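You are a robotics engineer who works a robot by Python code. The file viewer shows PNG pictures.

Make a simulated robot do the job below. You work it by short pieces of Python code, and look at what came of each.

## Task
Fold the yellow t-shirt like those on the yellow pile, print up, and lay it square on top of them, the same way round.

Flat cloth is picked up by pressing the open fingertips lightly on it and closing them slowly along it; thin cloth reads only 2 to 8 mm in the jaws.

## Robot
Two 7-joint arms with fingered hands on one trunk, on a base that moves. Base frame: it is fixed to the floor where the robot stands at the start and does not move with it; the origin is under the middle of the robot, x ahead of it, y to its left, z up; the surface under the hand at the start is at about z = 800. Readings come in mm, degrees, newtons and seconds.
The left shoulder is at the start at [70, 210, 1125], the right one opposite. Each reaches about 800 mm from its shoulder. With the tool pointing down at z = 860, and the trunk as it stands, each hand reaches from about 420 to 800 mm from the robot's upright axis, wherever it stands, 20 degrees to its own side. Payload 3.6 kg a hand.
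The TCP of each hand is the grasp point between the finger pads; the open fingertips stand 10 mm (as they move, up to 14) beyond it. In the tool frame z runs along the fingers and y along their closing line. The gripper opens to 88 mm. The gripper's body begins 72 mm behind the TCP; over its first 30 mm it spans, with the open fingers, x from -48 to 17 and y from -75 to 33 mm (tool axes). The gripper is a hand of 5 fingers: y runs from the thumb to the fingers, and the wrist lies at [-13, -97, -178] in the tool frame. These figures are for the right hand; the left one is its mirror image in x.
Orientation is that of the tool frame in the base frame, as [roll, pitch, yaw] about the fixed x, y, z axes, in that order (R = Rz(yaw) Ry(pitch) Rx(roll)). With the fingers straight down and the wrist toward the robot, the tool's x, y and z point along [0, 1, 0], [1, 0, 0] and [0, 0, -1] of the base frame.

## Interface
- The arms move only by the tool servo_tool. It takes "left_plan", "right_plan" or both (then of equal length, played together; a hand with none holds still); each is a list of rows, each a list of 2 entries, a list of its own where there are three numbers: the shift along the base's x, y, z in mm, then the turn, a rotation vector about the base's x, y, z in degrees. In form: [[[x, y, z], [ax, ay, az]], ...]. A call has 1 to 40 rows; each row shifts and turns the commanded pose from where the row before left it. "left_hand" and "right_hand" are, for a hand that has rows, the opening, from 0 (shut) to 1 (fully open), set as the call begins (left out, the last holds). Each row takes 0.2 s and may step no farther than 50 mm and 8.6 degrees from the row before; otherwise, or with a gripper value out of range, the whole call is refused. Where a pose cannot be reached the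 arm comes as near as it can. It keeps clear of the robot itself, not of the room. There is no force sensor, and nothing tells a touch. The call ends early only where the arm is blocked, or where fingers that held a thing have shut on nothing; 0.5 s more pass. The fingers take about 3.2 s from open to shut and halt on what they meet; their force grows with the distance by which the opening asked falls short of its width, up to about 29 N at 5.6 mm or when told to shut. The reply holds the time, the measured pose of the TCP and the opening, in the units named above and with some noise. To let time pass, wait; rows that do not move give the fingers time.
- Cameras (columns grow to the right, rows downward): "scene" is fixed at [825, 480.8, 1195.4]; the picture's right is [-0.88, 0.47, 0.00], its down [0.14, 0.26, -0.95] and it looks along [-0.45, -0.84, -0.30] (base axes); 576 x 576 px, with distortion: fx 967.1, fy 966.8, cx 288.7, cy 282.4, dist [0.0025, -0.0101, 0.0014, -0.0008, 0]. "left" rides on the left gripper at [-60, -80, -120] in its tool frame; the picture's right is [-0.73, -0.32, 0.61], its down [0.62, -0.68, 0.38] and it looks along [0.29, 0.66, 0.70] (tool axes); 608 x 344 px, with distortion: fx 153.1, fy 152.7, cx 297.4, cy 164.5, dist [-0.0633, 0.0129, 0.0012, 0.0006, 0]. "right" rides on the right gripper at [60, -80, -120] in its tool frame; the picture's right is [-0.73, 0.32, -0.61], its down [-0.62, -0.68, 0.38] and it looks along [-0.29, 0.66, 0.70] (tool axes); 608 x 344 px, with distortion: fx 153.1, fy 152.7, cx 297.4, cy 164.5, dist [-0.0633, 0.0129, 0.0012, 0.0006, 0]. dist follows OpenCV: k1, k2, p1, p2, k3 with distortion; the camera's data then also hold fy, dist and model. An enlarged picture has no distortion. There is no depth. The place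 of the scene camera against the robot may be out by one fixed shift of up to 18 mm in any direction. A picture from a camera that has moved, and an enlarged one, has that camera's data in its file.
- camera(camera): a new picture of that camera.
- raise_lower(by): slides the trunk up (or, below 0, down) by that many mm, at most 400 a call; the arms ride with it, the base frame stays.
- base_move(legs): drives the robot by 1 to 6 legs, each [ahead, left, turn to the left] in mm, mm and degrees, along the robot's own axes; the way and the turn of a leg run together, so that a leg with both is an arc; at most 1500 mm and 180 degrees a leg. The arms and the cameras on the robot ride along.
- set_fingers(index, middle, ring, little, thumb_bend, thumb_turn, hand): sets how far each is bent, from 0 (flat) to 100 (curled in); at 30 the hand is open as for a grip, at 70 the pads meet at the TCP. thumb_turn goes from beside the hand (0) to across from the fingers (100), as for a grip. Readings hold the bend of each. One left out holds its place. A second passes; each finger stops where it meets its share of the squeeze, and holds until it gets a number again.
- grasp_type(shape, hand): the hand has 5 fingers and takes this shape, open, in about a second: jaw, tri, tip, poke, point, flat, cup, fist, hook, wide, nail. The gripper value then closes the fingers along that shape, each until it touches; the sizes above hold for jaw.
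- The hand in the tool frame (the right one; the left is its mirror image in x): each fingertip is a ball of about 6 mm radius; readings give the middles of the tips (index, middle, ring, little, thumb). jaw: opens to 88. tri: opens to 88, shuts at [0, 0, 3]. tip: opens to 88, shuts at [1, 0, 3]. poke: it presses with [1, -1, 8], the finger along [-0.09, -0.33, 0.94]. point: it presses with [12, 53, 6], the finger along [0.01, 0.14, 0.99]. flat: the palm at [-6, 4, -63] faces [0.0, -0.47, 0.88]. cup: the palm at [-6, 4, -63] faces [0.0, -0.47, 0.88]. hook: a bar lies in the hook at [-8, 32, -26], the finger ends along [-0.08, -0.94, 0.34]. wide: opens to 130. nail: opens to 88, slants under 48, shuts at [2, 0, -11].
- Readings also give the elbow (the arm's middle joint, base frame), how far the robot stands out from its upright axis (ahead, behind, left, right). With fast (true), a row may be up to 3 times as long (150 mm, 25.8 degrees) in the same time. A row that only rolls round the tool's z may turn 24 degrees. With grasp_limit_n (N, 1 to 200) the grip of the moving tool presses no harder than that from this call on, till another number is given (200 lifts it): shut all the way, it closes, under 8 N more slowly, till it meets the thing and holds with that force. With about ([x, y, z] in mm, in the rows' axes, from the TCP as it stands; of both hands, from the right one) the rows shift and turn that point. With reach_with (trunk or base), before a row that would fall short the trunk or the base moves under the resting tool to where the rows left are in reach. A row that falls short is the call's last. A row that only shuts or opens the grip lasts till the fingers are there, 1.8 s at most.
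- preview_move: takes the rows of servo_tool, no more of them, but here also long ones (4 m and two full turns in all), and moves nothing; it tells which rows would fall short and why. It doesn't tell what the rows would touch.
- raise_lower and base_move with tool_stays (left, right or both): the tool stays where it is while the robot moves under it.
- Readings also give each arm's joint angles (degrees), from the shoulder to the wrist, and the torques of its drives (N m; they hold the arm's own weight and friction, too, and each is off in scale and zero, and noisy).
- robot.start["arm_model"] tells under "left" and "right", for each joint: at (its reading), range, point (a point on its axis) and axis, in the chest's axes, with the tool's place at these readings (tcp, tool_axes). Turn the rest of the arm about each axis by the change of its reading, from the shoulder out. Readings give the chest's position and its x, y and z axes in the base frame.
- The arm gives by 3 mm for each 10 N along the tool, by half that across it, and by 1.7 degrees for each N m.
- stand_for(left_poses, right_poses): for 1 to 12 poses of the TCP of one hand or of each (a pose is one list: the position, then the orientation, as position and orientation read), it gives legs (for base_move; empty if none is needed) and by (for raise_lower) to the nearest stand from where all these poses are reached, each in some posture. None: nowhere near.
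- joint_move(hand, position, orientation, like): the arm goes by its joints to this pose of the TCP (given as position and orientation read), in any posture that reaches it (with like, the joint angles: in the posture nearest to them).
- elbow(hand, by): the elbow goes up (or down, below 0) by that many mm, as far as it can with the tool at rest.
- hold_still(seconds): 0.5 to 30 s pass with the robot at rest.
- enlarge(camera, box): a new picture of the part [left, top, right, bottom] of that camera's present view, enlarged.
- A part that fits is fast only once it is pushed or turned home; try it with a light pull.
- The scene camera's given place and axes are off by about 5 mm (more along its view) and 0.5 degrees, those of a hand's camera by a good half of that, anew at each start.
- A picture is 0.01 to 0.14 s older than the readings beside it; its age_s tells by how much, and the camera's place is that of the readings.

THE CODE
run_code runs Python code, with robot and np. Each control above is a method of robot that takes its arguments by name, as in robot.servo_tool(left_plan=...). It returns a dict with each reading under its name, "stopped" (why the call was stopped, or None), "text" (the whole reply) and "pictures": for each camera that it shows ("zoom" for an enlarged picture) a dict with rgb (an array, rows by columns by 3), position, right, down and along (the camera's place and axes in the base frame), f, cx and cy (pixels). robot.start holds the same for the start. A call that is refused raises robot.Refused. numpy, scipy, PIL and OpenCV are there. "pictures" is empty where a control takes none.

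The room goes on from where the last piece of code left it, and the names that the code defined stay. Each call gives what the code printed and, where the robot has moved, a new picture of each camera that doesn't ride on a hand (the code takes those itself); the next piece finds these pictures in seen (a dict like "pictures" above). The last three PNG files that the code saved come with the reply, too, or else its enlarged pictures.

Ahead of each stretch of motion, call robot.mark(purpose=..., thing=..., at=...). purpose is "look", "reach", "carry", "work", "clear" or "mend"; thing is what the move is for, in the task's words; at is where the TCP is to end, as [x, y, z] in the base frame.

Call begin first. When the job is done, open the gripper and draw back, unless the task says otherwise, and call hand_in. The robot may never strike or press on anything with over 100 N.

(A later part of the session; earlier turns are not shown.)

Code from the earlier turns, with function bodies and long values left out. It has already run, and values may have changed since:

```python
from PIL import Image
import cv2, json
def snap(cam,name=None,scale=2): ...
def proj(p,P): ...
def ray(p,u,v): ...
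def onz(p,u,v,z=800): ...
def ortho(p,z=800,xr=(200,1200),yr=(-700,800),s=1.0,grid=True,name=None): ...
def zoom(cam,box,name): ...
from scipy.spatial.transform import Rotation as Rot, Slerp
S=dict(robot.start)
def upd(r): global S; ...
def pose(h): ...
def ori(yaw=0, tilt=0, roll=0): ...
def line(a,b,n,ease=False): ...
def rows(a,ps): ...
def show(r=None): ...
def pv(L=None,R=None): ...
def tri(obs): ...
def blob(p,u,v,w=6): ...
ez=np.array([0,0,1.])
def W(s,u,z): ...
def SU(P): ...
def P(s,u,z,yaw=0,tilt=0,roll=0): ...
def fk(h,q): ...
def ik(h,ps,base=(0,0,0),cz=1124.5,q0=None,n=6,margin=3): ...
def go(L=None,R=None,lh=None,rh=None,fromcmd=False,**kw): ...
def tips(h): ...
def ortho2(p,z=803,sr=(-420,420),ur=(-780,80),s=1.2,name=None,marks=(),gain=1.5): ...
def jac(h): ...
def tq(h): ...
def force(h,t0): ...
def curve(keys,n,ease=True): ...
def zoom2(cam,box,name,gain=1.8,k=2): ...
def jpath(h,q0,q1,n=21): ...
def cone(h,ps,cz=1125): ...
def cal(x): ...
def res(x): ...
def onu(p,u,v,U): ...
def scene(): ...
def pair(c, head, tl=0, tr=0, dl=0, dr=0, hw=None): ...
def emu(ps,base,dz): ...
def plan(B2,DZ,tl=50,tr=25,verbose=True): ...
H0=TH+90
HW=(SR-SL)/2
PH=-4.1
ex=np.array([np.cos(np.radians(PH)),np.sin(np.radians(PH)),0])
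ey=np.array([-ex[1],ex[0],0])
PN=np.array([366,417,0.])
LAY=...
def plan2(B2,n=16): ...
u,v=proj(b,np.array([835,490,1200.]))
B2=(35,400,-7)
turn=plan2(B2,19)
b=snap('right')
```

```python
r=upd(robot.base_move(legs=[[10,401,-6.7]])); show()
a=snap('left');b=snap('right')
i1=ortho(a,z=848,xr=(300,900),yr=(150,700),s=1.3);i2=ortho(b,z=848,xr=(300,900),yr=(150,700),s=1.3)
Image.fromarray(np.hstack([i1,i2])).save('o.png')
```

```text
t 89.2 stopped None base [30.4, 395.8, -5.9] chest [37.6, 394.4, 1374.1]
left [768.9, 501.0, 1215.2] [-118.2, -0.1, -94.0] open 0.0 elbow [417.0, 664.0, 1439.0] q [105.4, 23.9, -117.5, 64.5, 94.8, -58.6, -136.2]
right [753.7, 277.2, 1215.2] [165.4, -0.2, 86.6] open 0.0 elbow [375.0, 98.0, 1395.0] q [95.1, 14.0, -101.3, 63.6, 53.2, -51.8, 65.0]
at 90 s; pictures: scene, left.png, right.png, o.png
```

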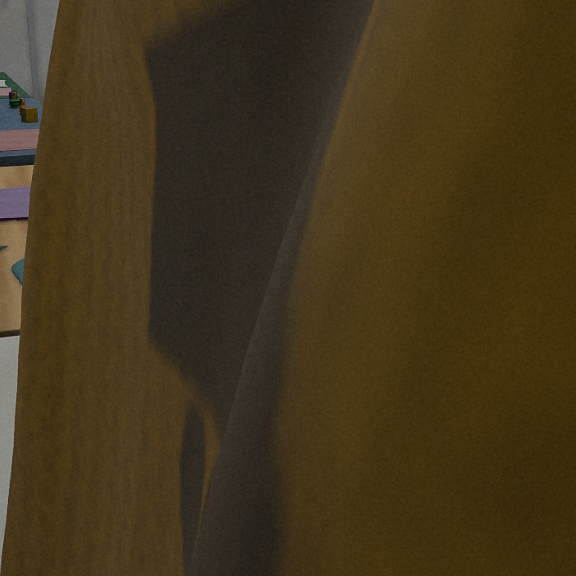

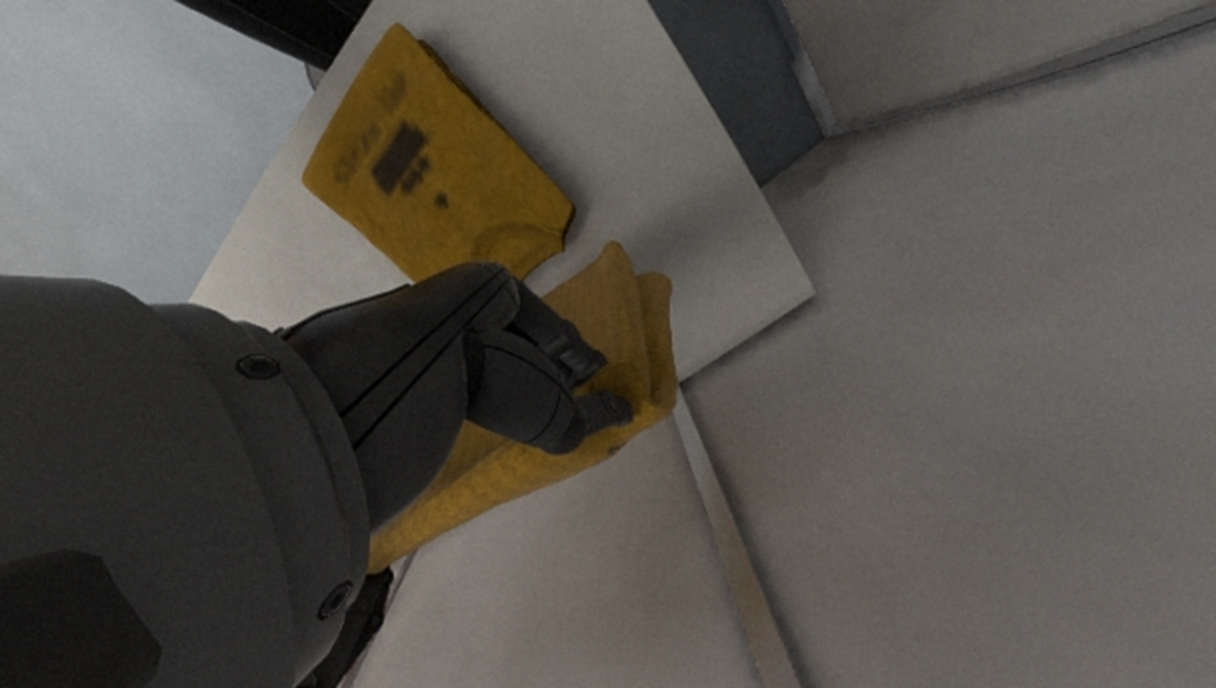

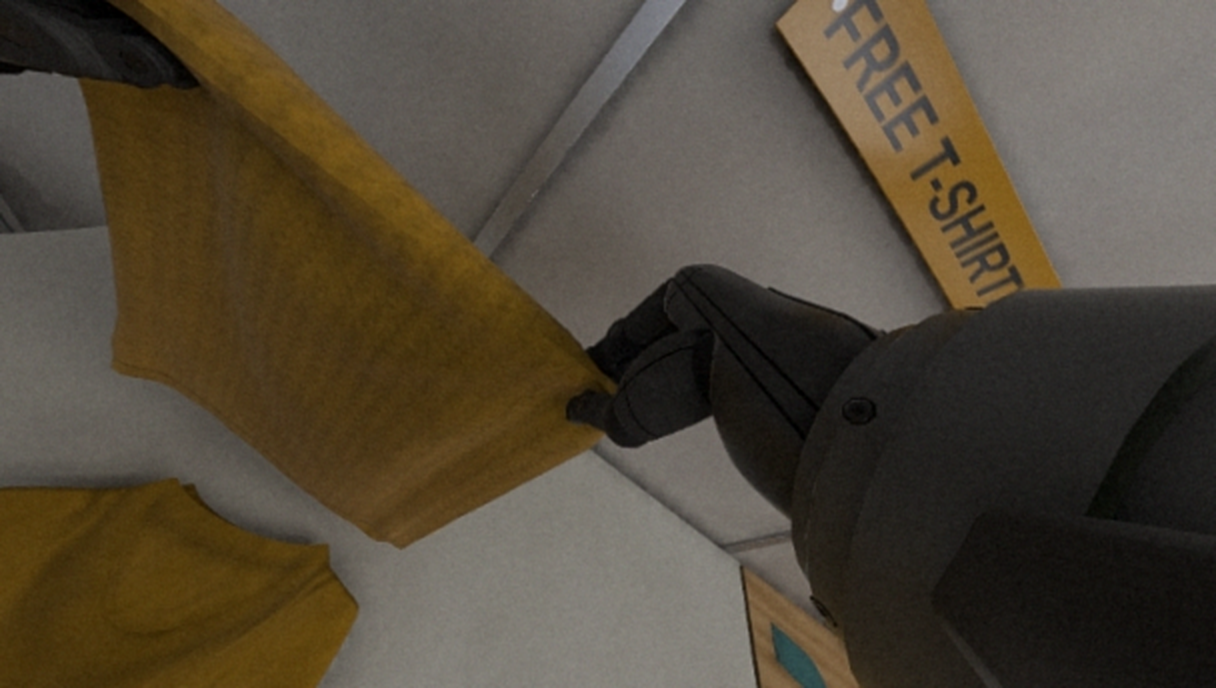

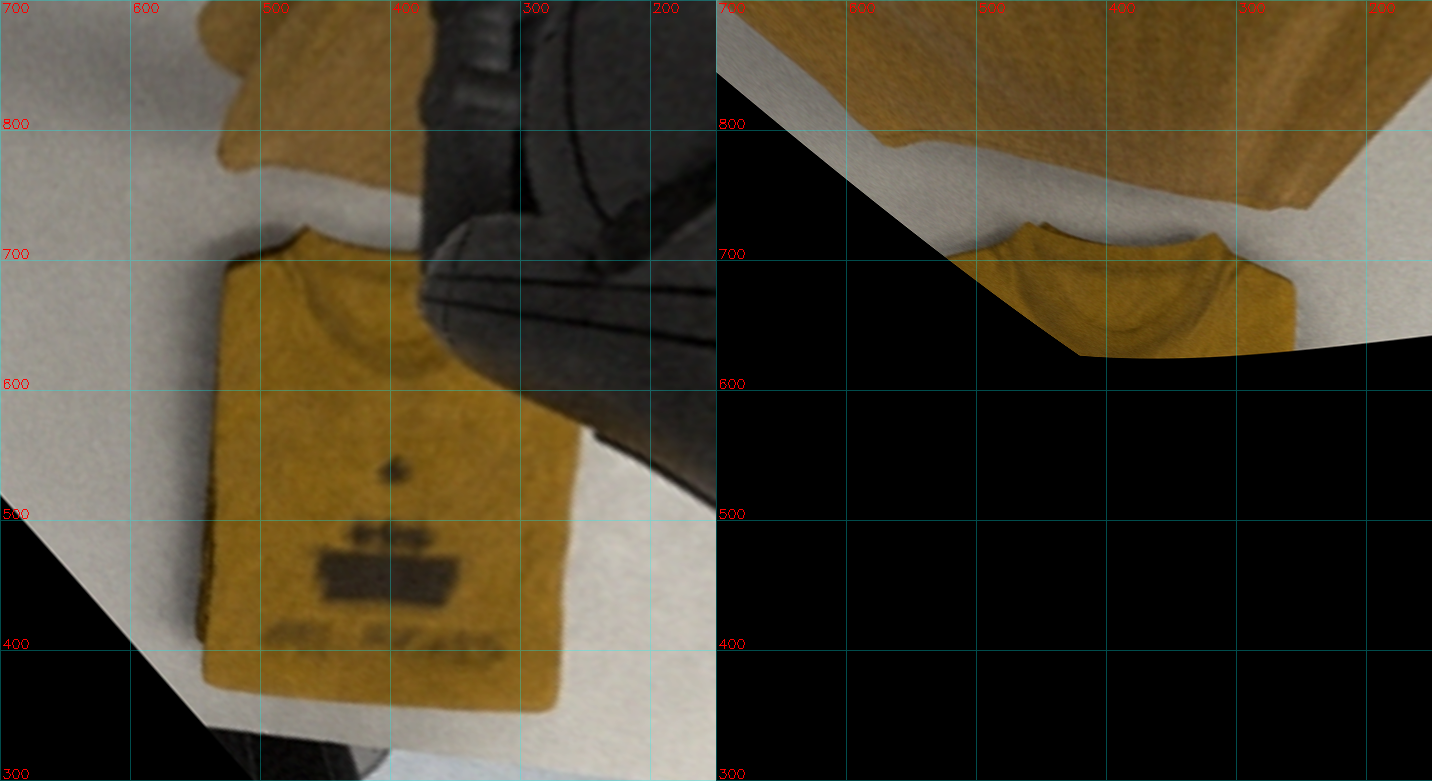

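```python
PN=np.array([364,414,0.])
def lay(K): 
    pp=[pair(PN+d*ex+z*ez+(k[4] if len(k)>4 else 0)*ey,PH,tl,tr) for k in K for d,z,tl,tr in [k[:4]]]
    return [p[0] for p in pp],[p[1] for p in pp]
K=[(399,1203,62,15),(400,1183,62,15),(398,1163,62,15),(388,1148,61,16),(368,1138,60,17),(345,1128,58,18),(320,1116,56,19),(296,1101,55,20),(274,1085,53,21),(258,1072,52,22)]
L,R=lay(K); L2,R2=lay(LAY[4:])
r=pv(L+L2,R+R2)
if 'every row is in reach' in r['text']:
    r=go(L,R)
    a=snap('left');b=snap('right')
```

```text
every row is in reach
left fingertips at the last pose, as now bent (base frame): [[339.0, 533.0, 978.0], [338.0, 519.0, 978.0], [336.0, 505.0, 981.0], [328.0, 492.0, 989.0], [350.0, 531.0, 986.0]]
right fingertips at the last pose, as now bent (base frame): [[325.0, 307.0, 977.0], [324.0, 293.0, 977.0], [321.0, 279.0, 980.0], [315.0, 268.0, 989.0], [310.0, 302.0, 974.0]]
t 93.1 stopped None base [30.4, 395.8, -5.9] chest [36.4, 393.5, 1374.2]
left [628.8, 507.1, 1072.3] [-127.8, -0.2, -93.8] open 0.0 elbow [406.0, 718.0, 1400.0] q [99.0, 34.2, -124.1, 95.9, 78.7, -53.9, -110.5]
right [612.4, 282.0, 1071.9] [157.9, -0.2, 85.9] open 0.0 elbow [344.0, 33.0, 1316.0] q [80.2, 26.8, -109.9, 101.5, 11.3, -68.1, 103.1]
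at 93 s; pictures: scene, left.png, right.png
```

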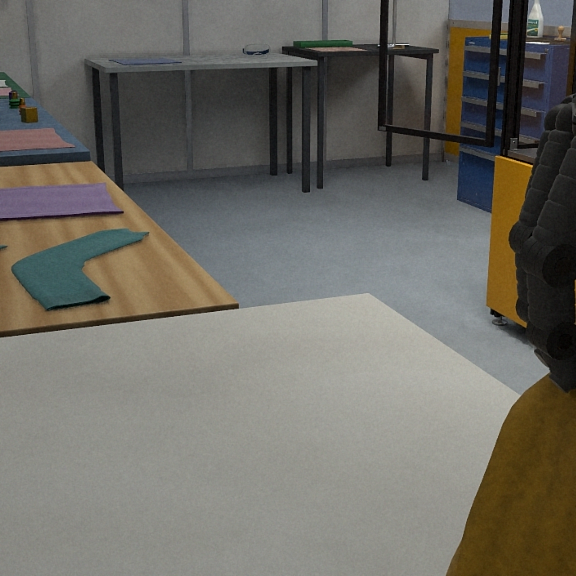

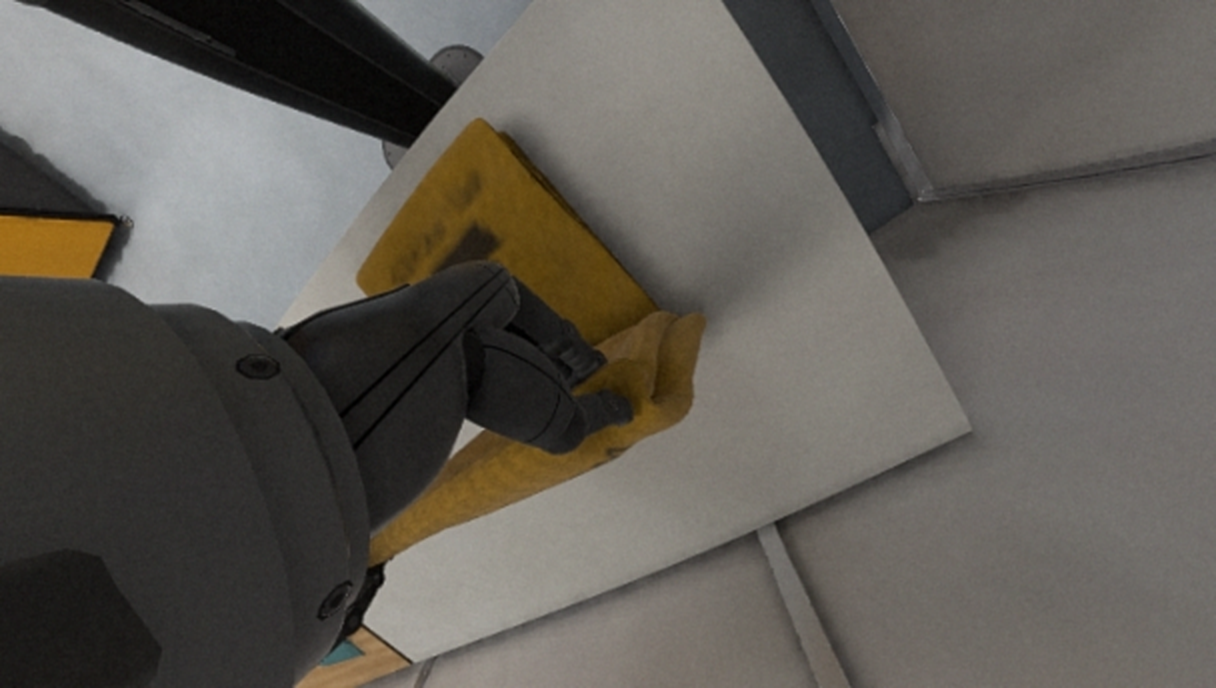

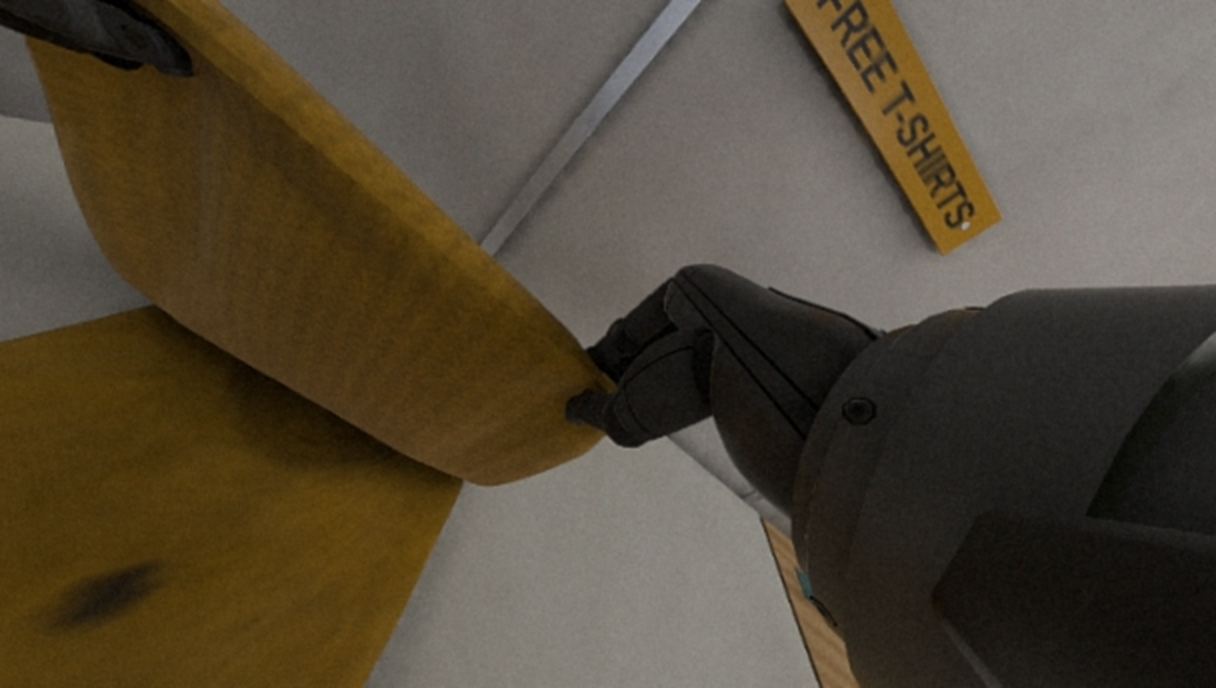

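```python
i1=ortho(a,z=858,xr=(300,850),yr=(150,700),s=1.2);i2=ortho(b,z=858,xr=(300,850),yr=(150,700),s=1.2)
Image.fromarray(np.hstack([i1,i2])).save('o0.png')
K=[(244,1060,51,23),(222,1040,49,24),(198,1018,47,25),(174,996,46,26),(150,973,44,28),(128,952,43,29),(110,936,42,30),(98,926,42,30)]
L,R=lay(K)
r=go(L,R)
a=snap('left');b=snap('right')
```

```text
t 95.7 stopped None base [30.4, 395.8, -5.9] chest [35.3, 393.4, 1373.3]
left [470.0, 519.5, 926.4] [-138.1, 0.4, -94.4] open 0.0 elbow [387.0, 739.0, 1303.0] q [77.9, 38.4, -124.9, 108.8, 56.8, -54.7, -92.3]
right [453.7, 293.8, 926.1] [150.4, 0.2, 85.7] open 0.0 elbow [227.0, 30.0, 1148.0] q [37.1, 30.3, -100.2, 104.7, -35.3, -80.1, 105.5]
at 96 s; pictures: scene, o0.png, left.png, right.png
```

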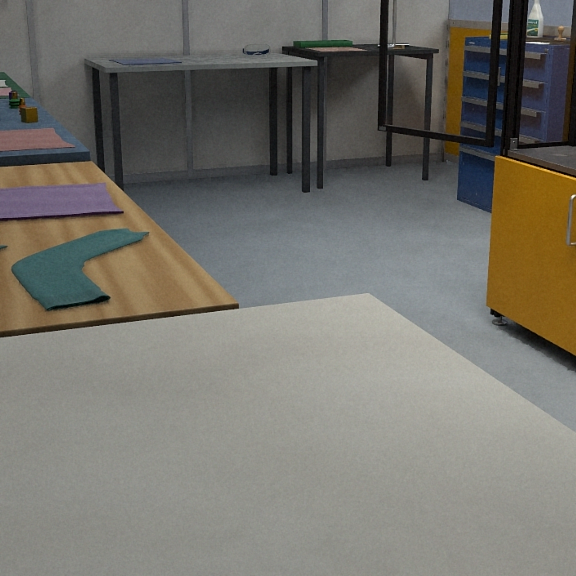

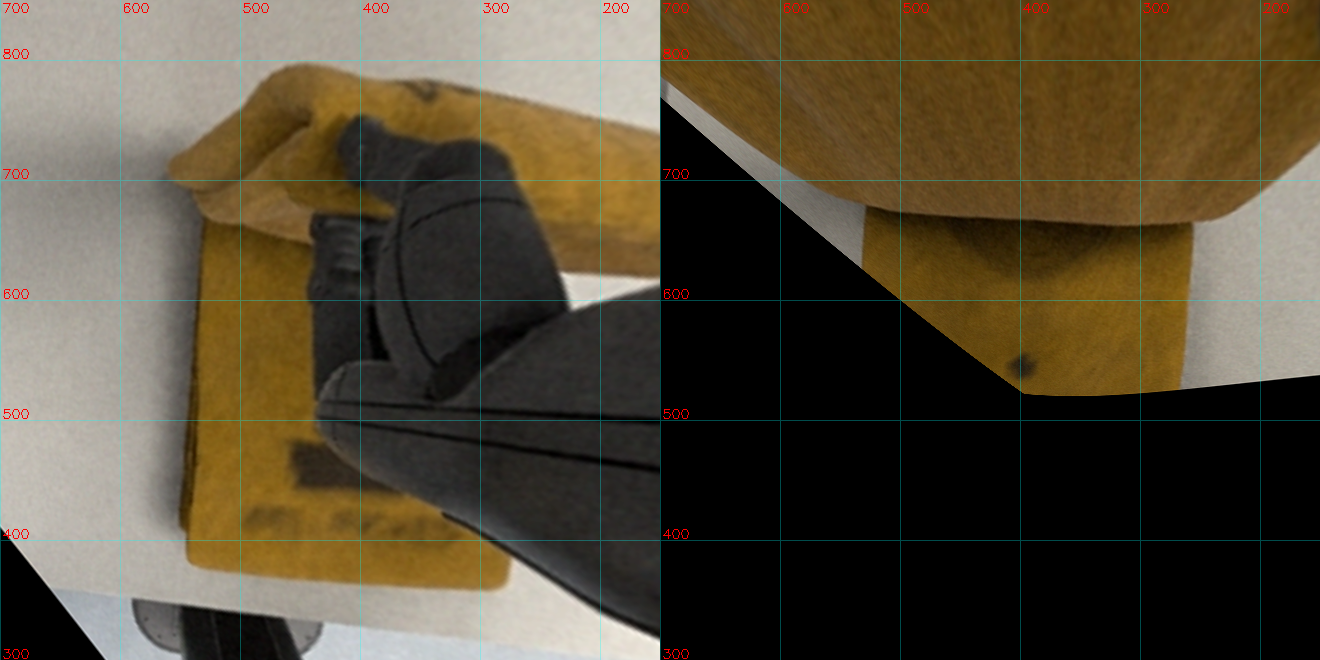

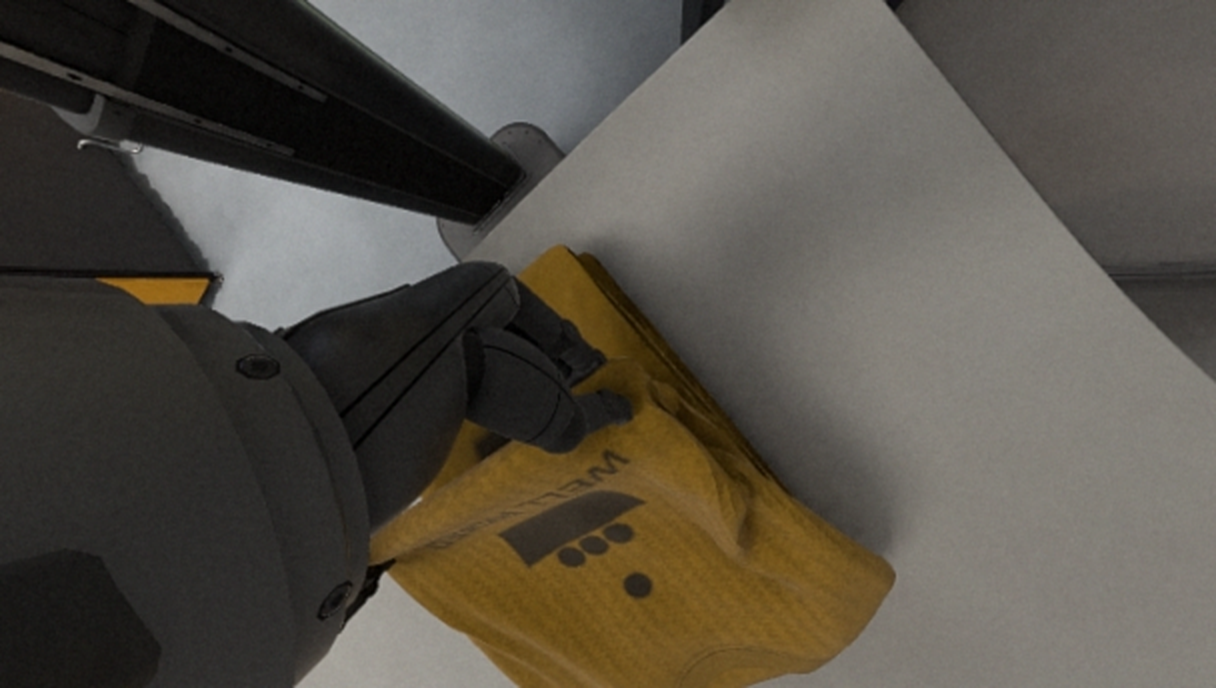

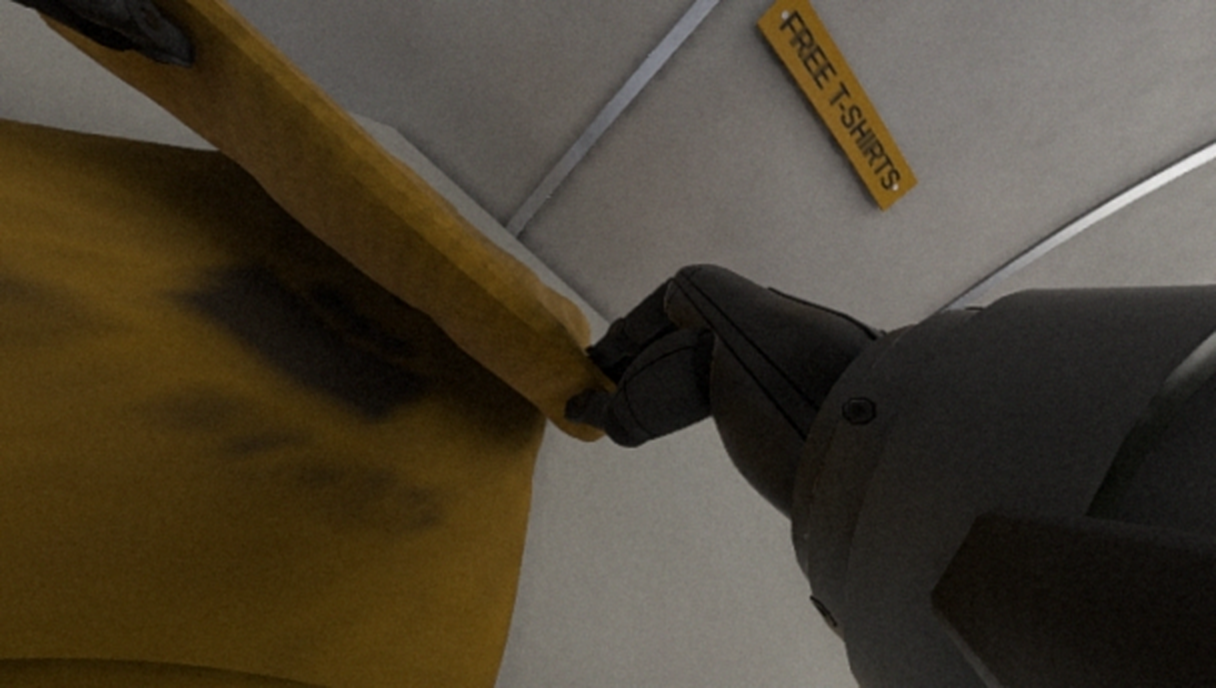

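```python
def ortho3(p,z,name=None,dr=(-60,460),er=(-230,230),s=1.6,gain=1.7):
    ds=np.arange(dr[1],dr[0],-1/s); e_=np.arange(er[1],er[0],-1/s)
    A,B=np.meshgrid(ds,e_,indexing='ij')
    u,v=proj(p,PN+A[...,None]*ex+B[...,None]*ey+z*ez)
    im=cv2.remap(np.ascontiguousarray(p['rgb']),u.astype('f4'),v.astype('f4'),cv2.INTER_CUBIC)
    im=np.clip(im.astype(float)*gain,0,255).astype('u1')
    f=lambda d,e:(int(round((er[1]-e)*s)),int(round((dr[1]-d)*s)))
    ov=im.copy()
    for d in range(-50,451,50): cv2.line(ov,f(d,er[1]),f(d,er[0]),(0,255,255),1); [cv2.putText(q,str(d),(2,f(d,0)[1]-2),0,0.4,(255,0,0),1) for q in (im,ov)]
    for e in range(-200,201,50): cv2.line(ov,f(dr[1],e),f(dr[0],e),(0,255,255),1); [cv2.putText(q,str(e),(f(0,e)[0]+2,12),0,0.4,(255,0,0),1) for q in (im,ov)]
    im=cv2.addWeighted(im,0.8,ov,0.2,0)
    pts=[(0,139),(325,139),(338,90),(360,75),(345,0),(360,-75),(338,-90),(325,-139),(0,-139)]
    cv2.polylines(im,[np.array([f(*x) for x in pts])],True,(255,0,255),1)
    if name: Image.fromarray(im).save(name)
    return im
zl=zoom2('left',[170,110,470,344],'z1.png',1.7,2)
Image.fromarray(np.hstack([ortho3(a,853),ortho3(a,878)])).save('o.png')
ortho3(b,855,'o2.png');
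```

```text
at 96 s; pictures: z1.png, o.png, o2.png
```

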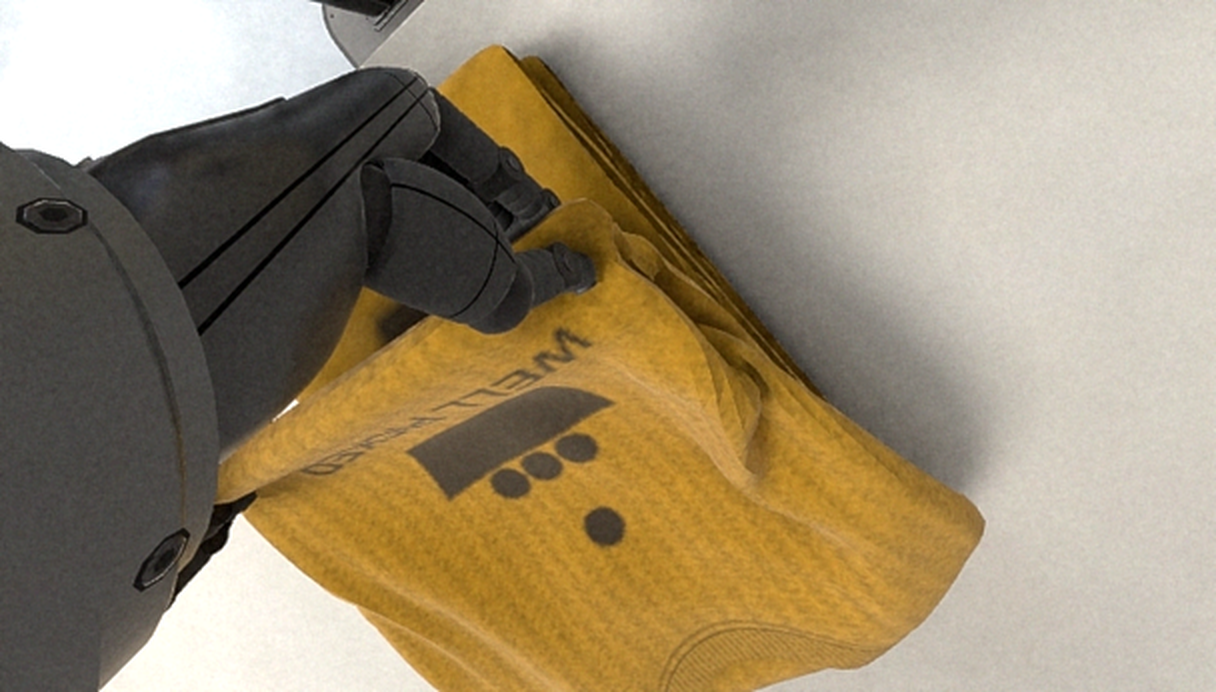

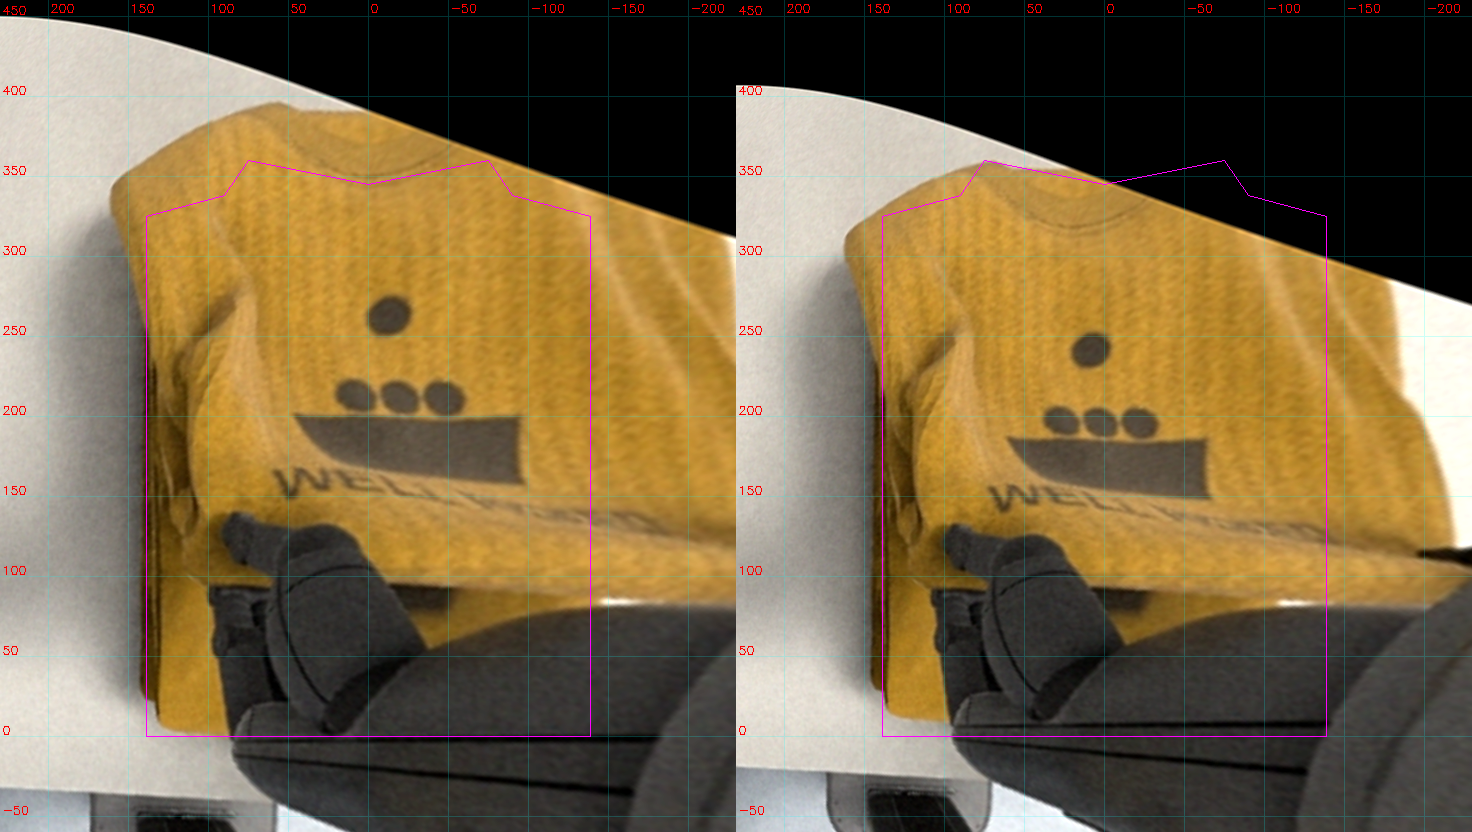

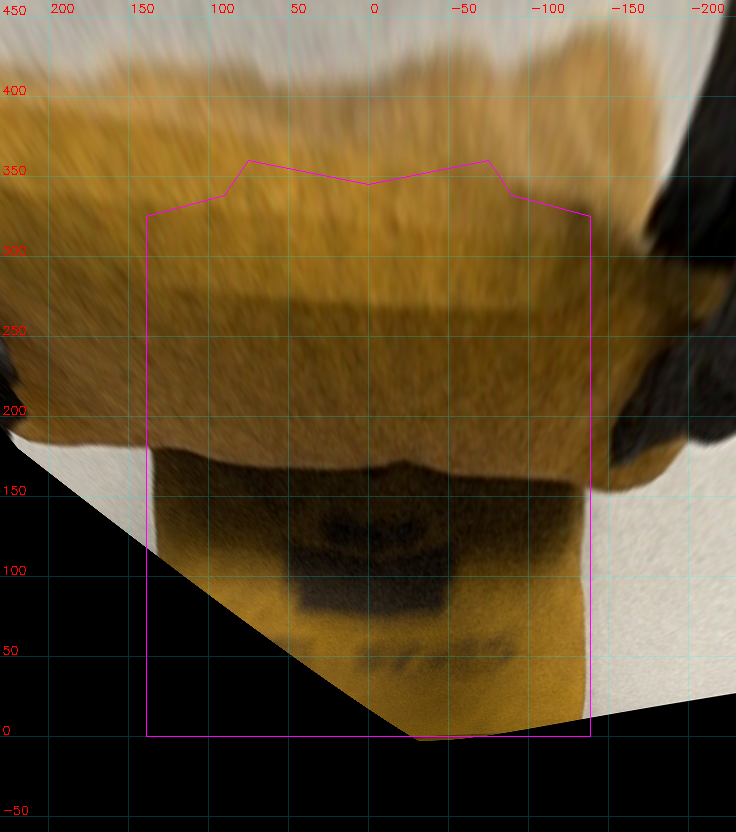

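```python
K=[(88,918,42,30),(74,907,41,30),(60,897,40,30),(48,889,40,30),(38,883,40,30),(32,879,40,30),(29,877,40,30)]
L,R=lay(K); r=pv(L,R)
r=go(L,R)
a=snap('left');b=snap('right')
Image.fromarray(np.hstack([ortho3(a,872),ortho3(b,872)])).save('o.png')
```

```text
every row is in reach
left fingertips at the last pose, as now bent (base frame): [[402.0, 530.0, 874.0], [404.0, 516.0, 874.0], [401.0, 502.0, 878.0], [392.0, 489.0, 884.0], [413.0, 528.0, 884.0]]
right fingertips at the last pose, as now bent (base frame): [[390.0, 305.0, 875.0], [390.0, 290.0, 874.0], [384.0, 277.0, 876.0], [378.0, 265.0, 886.0], [376.0, 299.0, 869.0]]
t 97.7 stopped None base [30.4, 395.8, -5.9] chest [34.3, 393.6, 1374.6]
left [400.0, 524.7, 877.1] [-140.0, -0.2, -93.9] open 0.0 elbow [373.0, 739.0, 1264.0] q [68.3, 38.1, -127.3, 111.0, 44.2, -54.1, -82.1]
right [385.6, 299.6, 879.1] [149.5, -0.1, 85.8] open 0.0 elbow [129.0, 44.0, 1101.0] q [12.8, 29.6, -85.1, 99.7, -55.4, -72.8, 103.1]
at 98 s; pictures: scene, left.png, right.png, o.png
```

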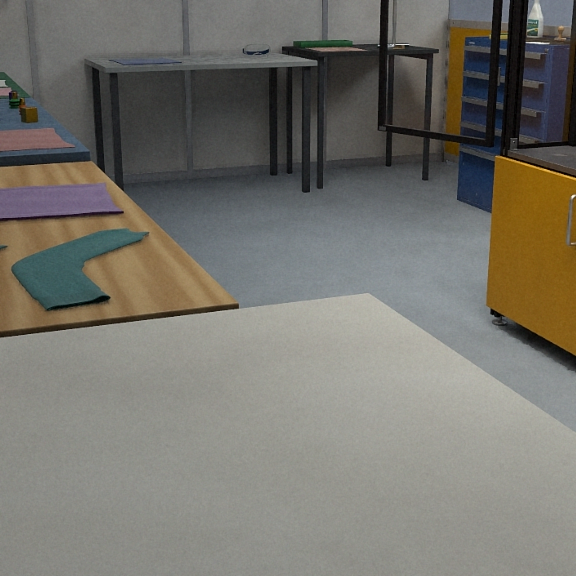

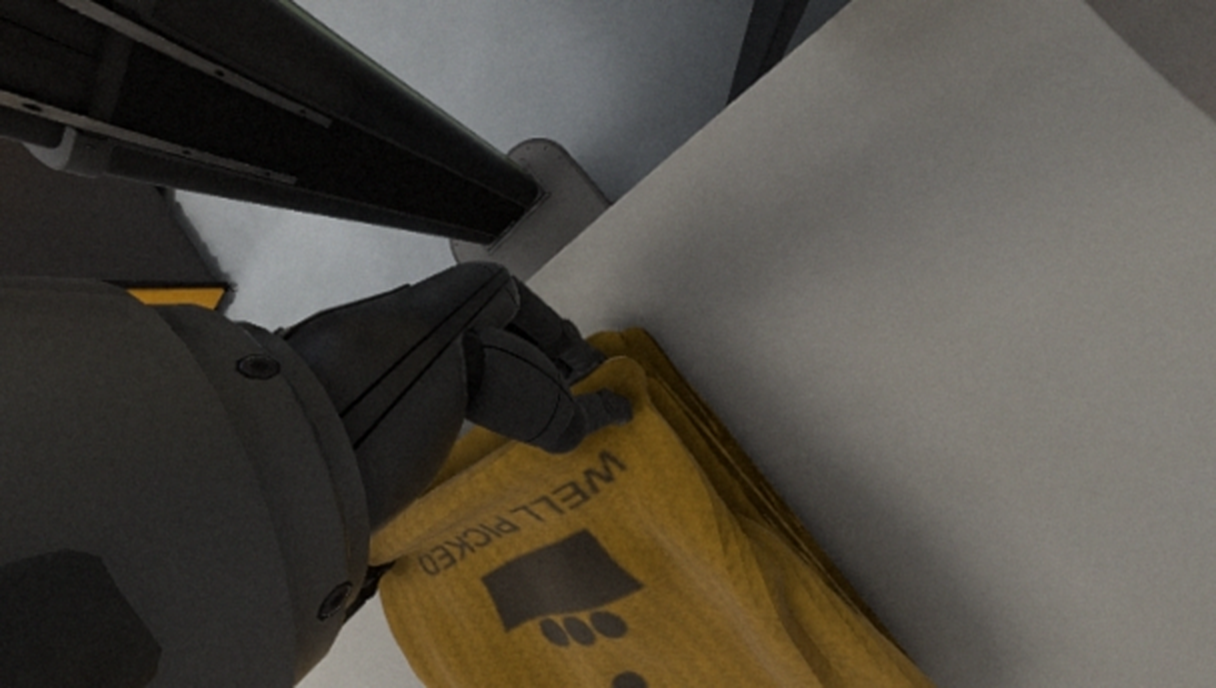

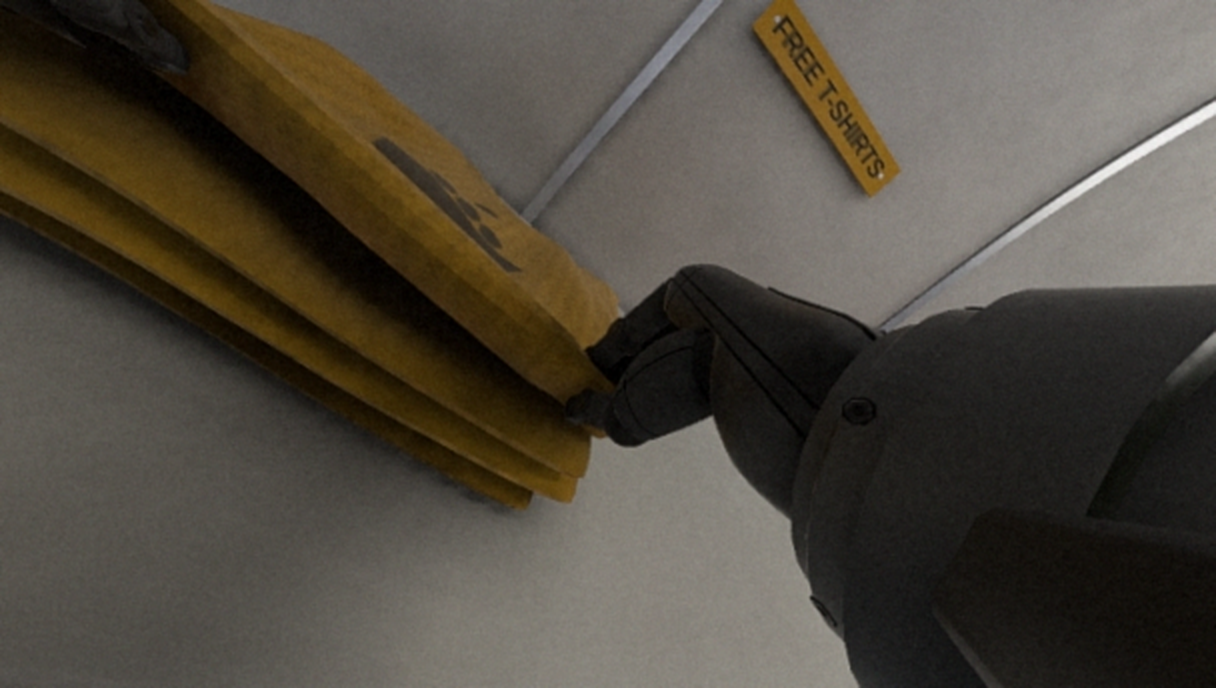

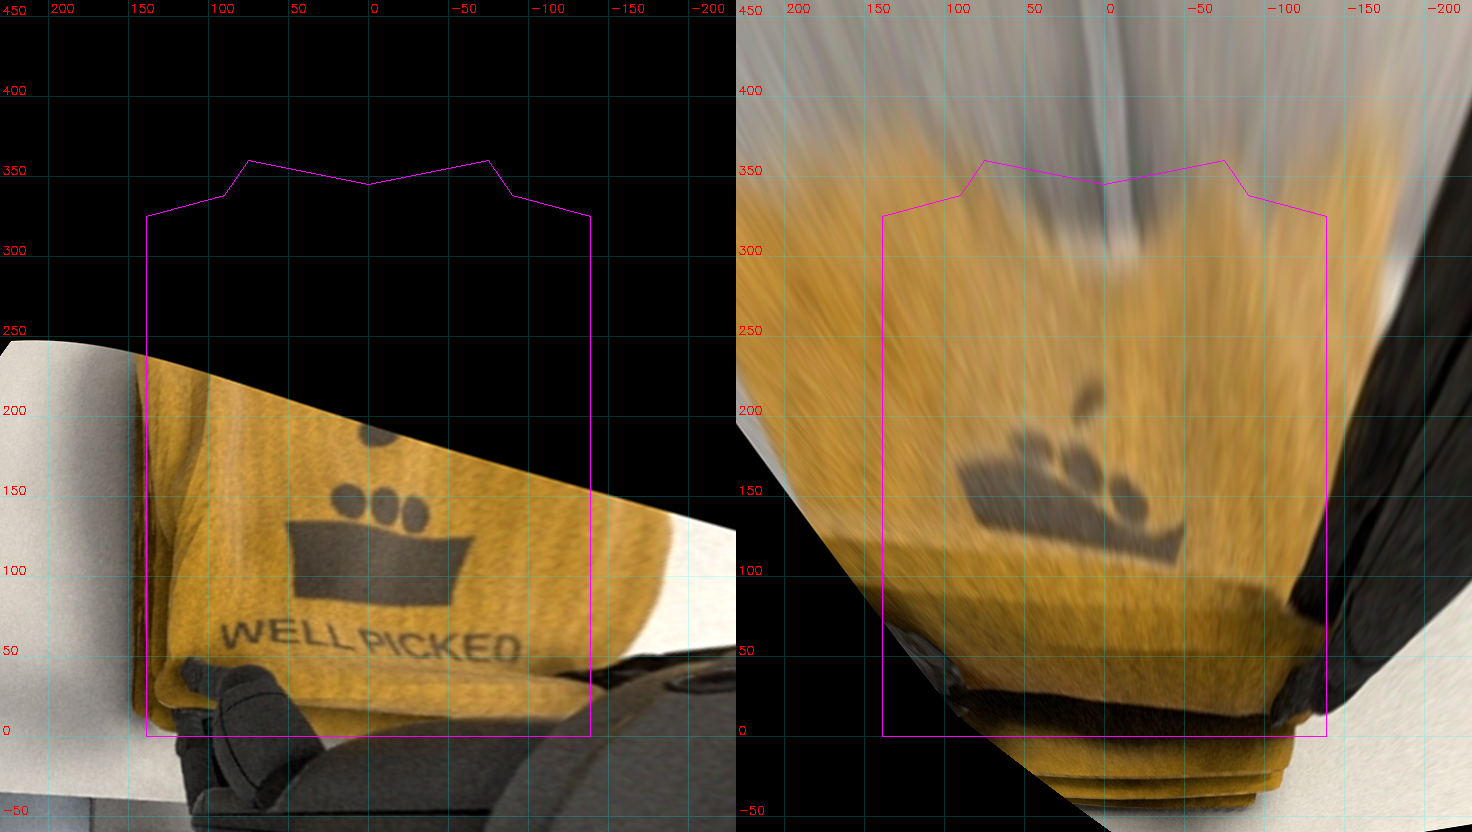

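```python
zr9=zoom2('right',[80,0,330,240],'z1.png',1.9,2)
zl9=zoom2('left',[170,150,480,344],'z2.png',1.9,2)
def DE(X): d=np.asarray(X,float)-PN; return np.array([d@ex,d@ey,d[2]]).round(1)
for n,o in [('basket TL',[(a,321.5,293),(b,187,69)]),('basket TR',[(a,253,316),(b,262,135)]),('ball mid',[(a,290,315.5),(b,232,106)])]:
    X,e=tri(o);print(n,DE(X),e)
```

```text
basket TL [118.3  66.6 884.2] [5.1, 5.1]
basket TR [118.9 -52.7 878.5] [1.4, 1.4]
ball mid [134.3   4.5 879.6] [3.2, 3.2]
at 98 s; pictures: z1.png, z2.png
```

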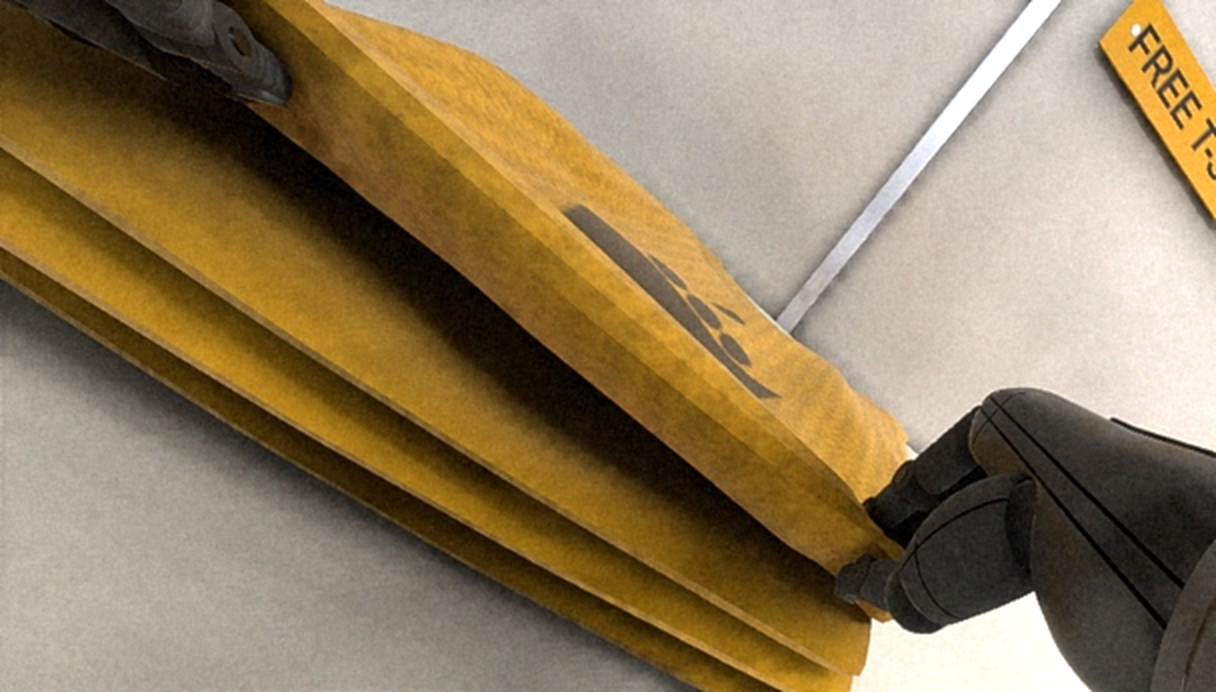

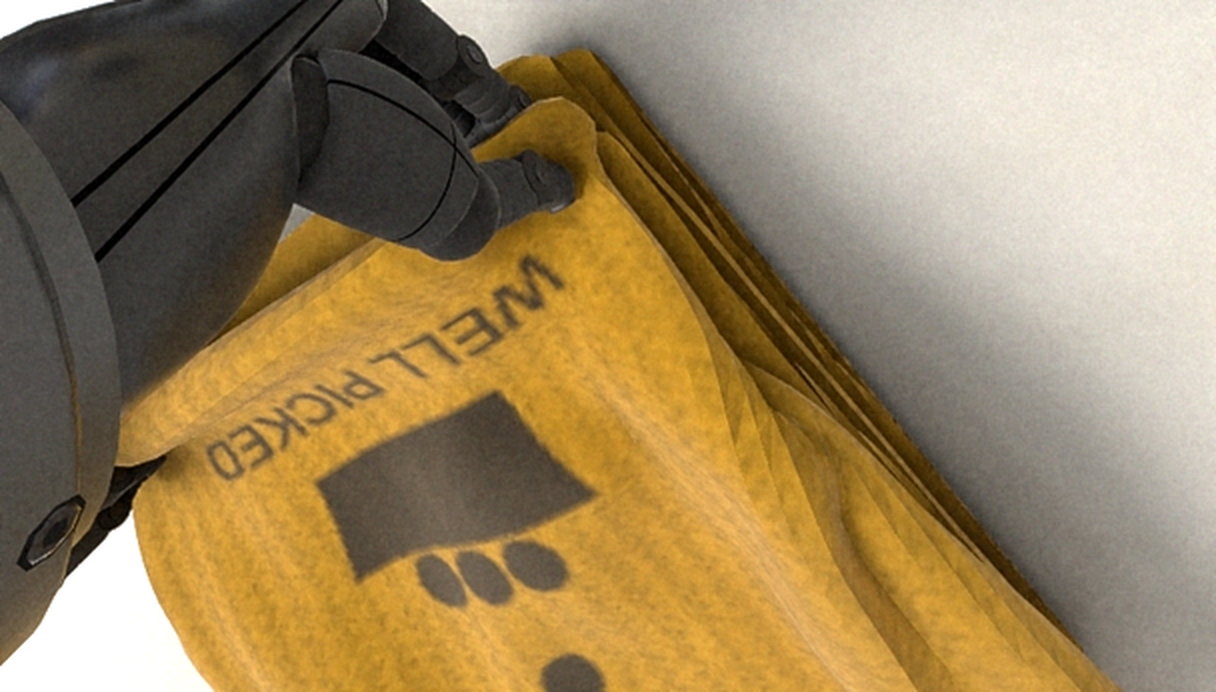

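```python
K1=[(25,876,40,30),(21,876,40,30)]
K2=[(21,876,40,30),(21,876,40,30),(21,876.5,40,30),(20,877,40,30),(19,878,40,30),(17,880,40,30),(13,883,40,30),(7,886,40,30),(0,890,40,30),(-8,895,40,30),(-15,903,40,29),(-19,918,39,27),(-20,942,38,23),(-16,972,37,18),(-8,1002,36,13),(2,1026,35,9),(10,1040,35,6)]
L1,R1=lay(K1);L2,R2=lay(K2)
r=pv(L1+L2,R1+R2)
if 'every row is in reach' in r['text']:
    r=go(L1,R1)
    robot.mark(purpose='clear',thing='yellow t-shirt',at=L2[-1][0].round().tolist())
    r=go(L2,R2,0.85,0.85)
    a=snap('left');b=snap('right')
    Image.fromarray(np.hstack([ortho3(a,875),ortho3(b,875)])).save('o.png')
```

```text
every row is in reach
left fingertips at the last pose, as now bent (base frame): [[384.0, 531.0, 1037.0], [385.0, 517.0, 1037.0], [383.0, 503.0, 1041.0], [375.0, 491.0, 1048.0], [396.0, 529.0, 1046.0]]
right fingertips at the last pose, as now bent (base frame): [[369.0, 306.0, 1034.0], [369.0, 291.0, 1033.0], [363.0, 278.0, 1037.0], [362.0, 266.0, 1048.0], [354.0, 300.0, 1035.0]]
t 98.9 stopped None base [30.4, 395.8, -5.9] chest [33.8, 393.9, 1374.5]
left [393.5, 525.2, 876.3] [-139.9, -0.2, -93.9] open 0.0 elbow [363.0, 747.0, 1254.0] q [65.1, 39.7, -123.8, 111.8, 42.8, -56.4, -83.6]
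right [376.8, 299.7, 877.0] [149.8, 0.3, 86.2] open 0.0 elbow [113.0, 45.0, 1098.0] q [9.1, 29.8, -81.8, 100.1, -57.7, -70.7, 101.5]
t 103.4 stopped None base [30.4, 395.8, -5.9] chest [33.6, 394.5, 1374.0]
left [381.9, 526.8, 1039.3] [-145.4, -0.1, -94.7] open 72.8 elbow [361.0, 789.0, 1345.0] q [85.6, 50.2, -116.6, 135.6, 68.1, -71.6, -89.1]
right [365.3, 301.6, 1037.1] [174.4, -0.3, 85.8] open 75.8 elbow [-1.0, 211.0, 1078.0] q [-20.1, -1.8, -33.0, 138.2, -28.5, -80.7, 18.5]
at 103 s; pictures: scene, left.png, right.png, o.png
```

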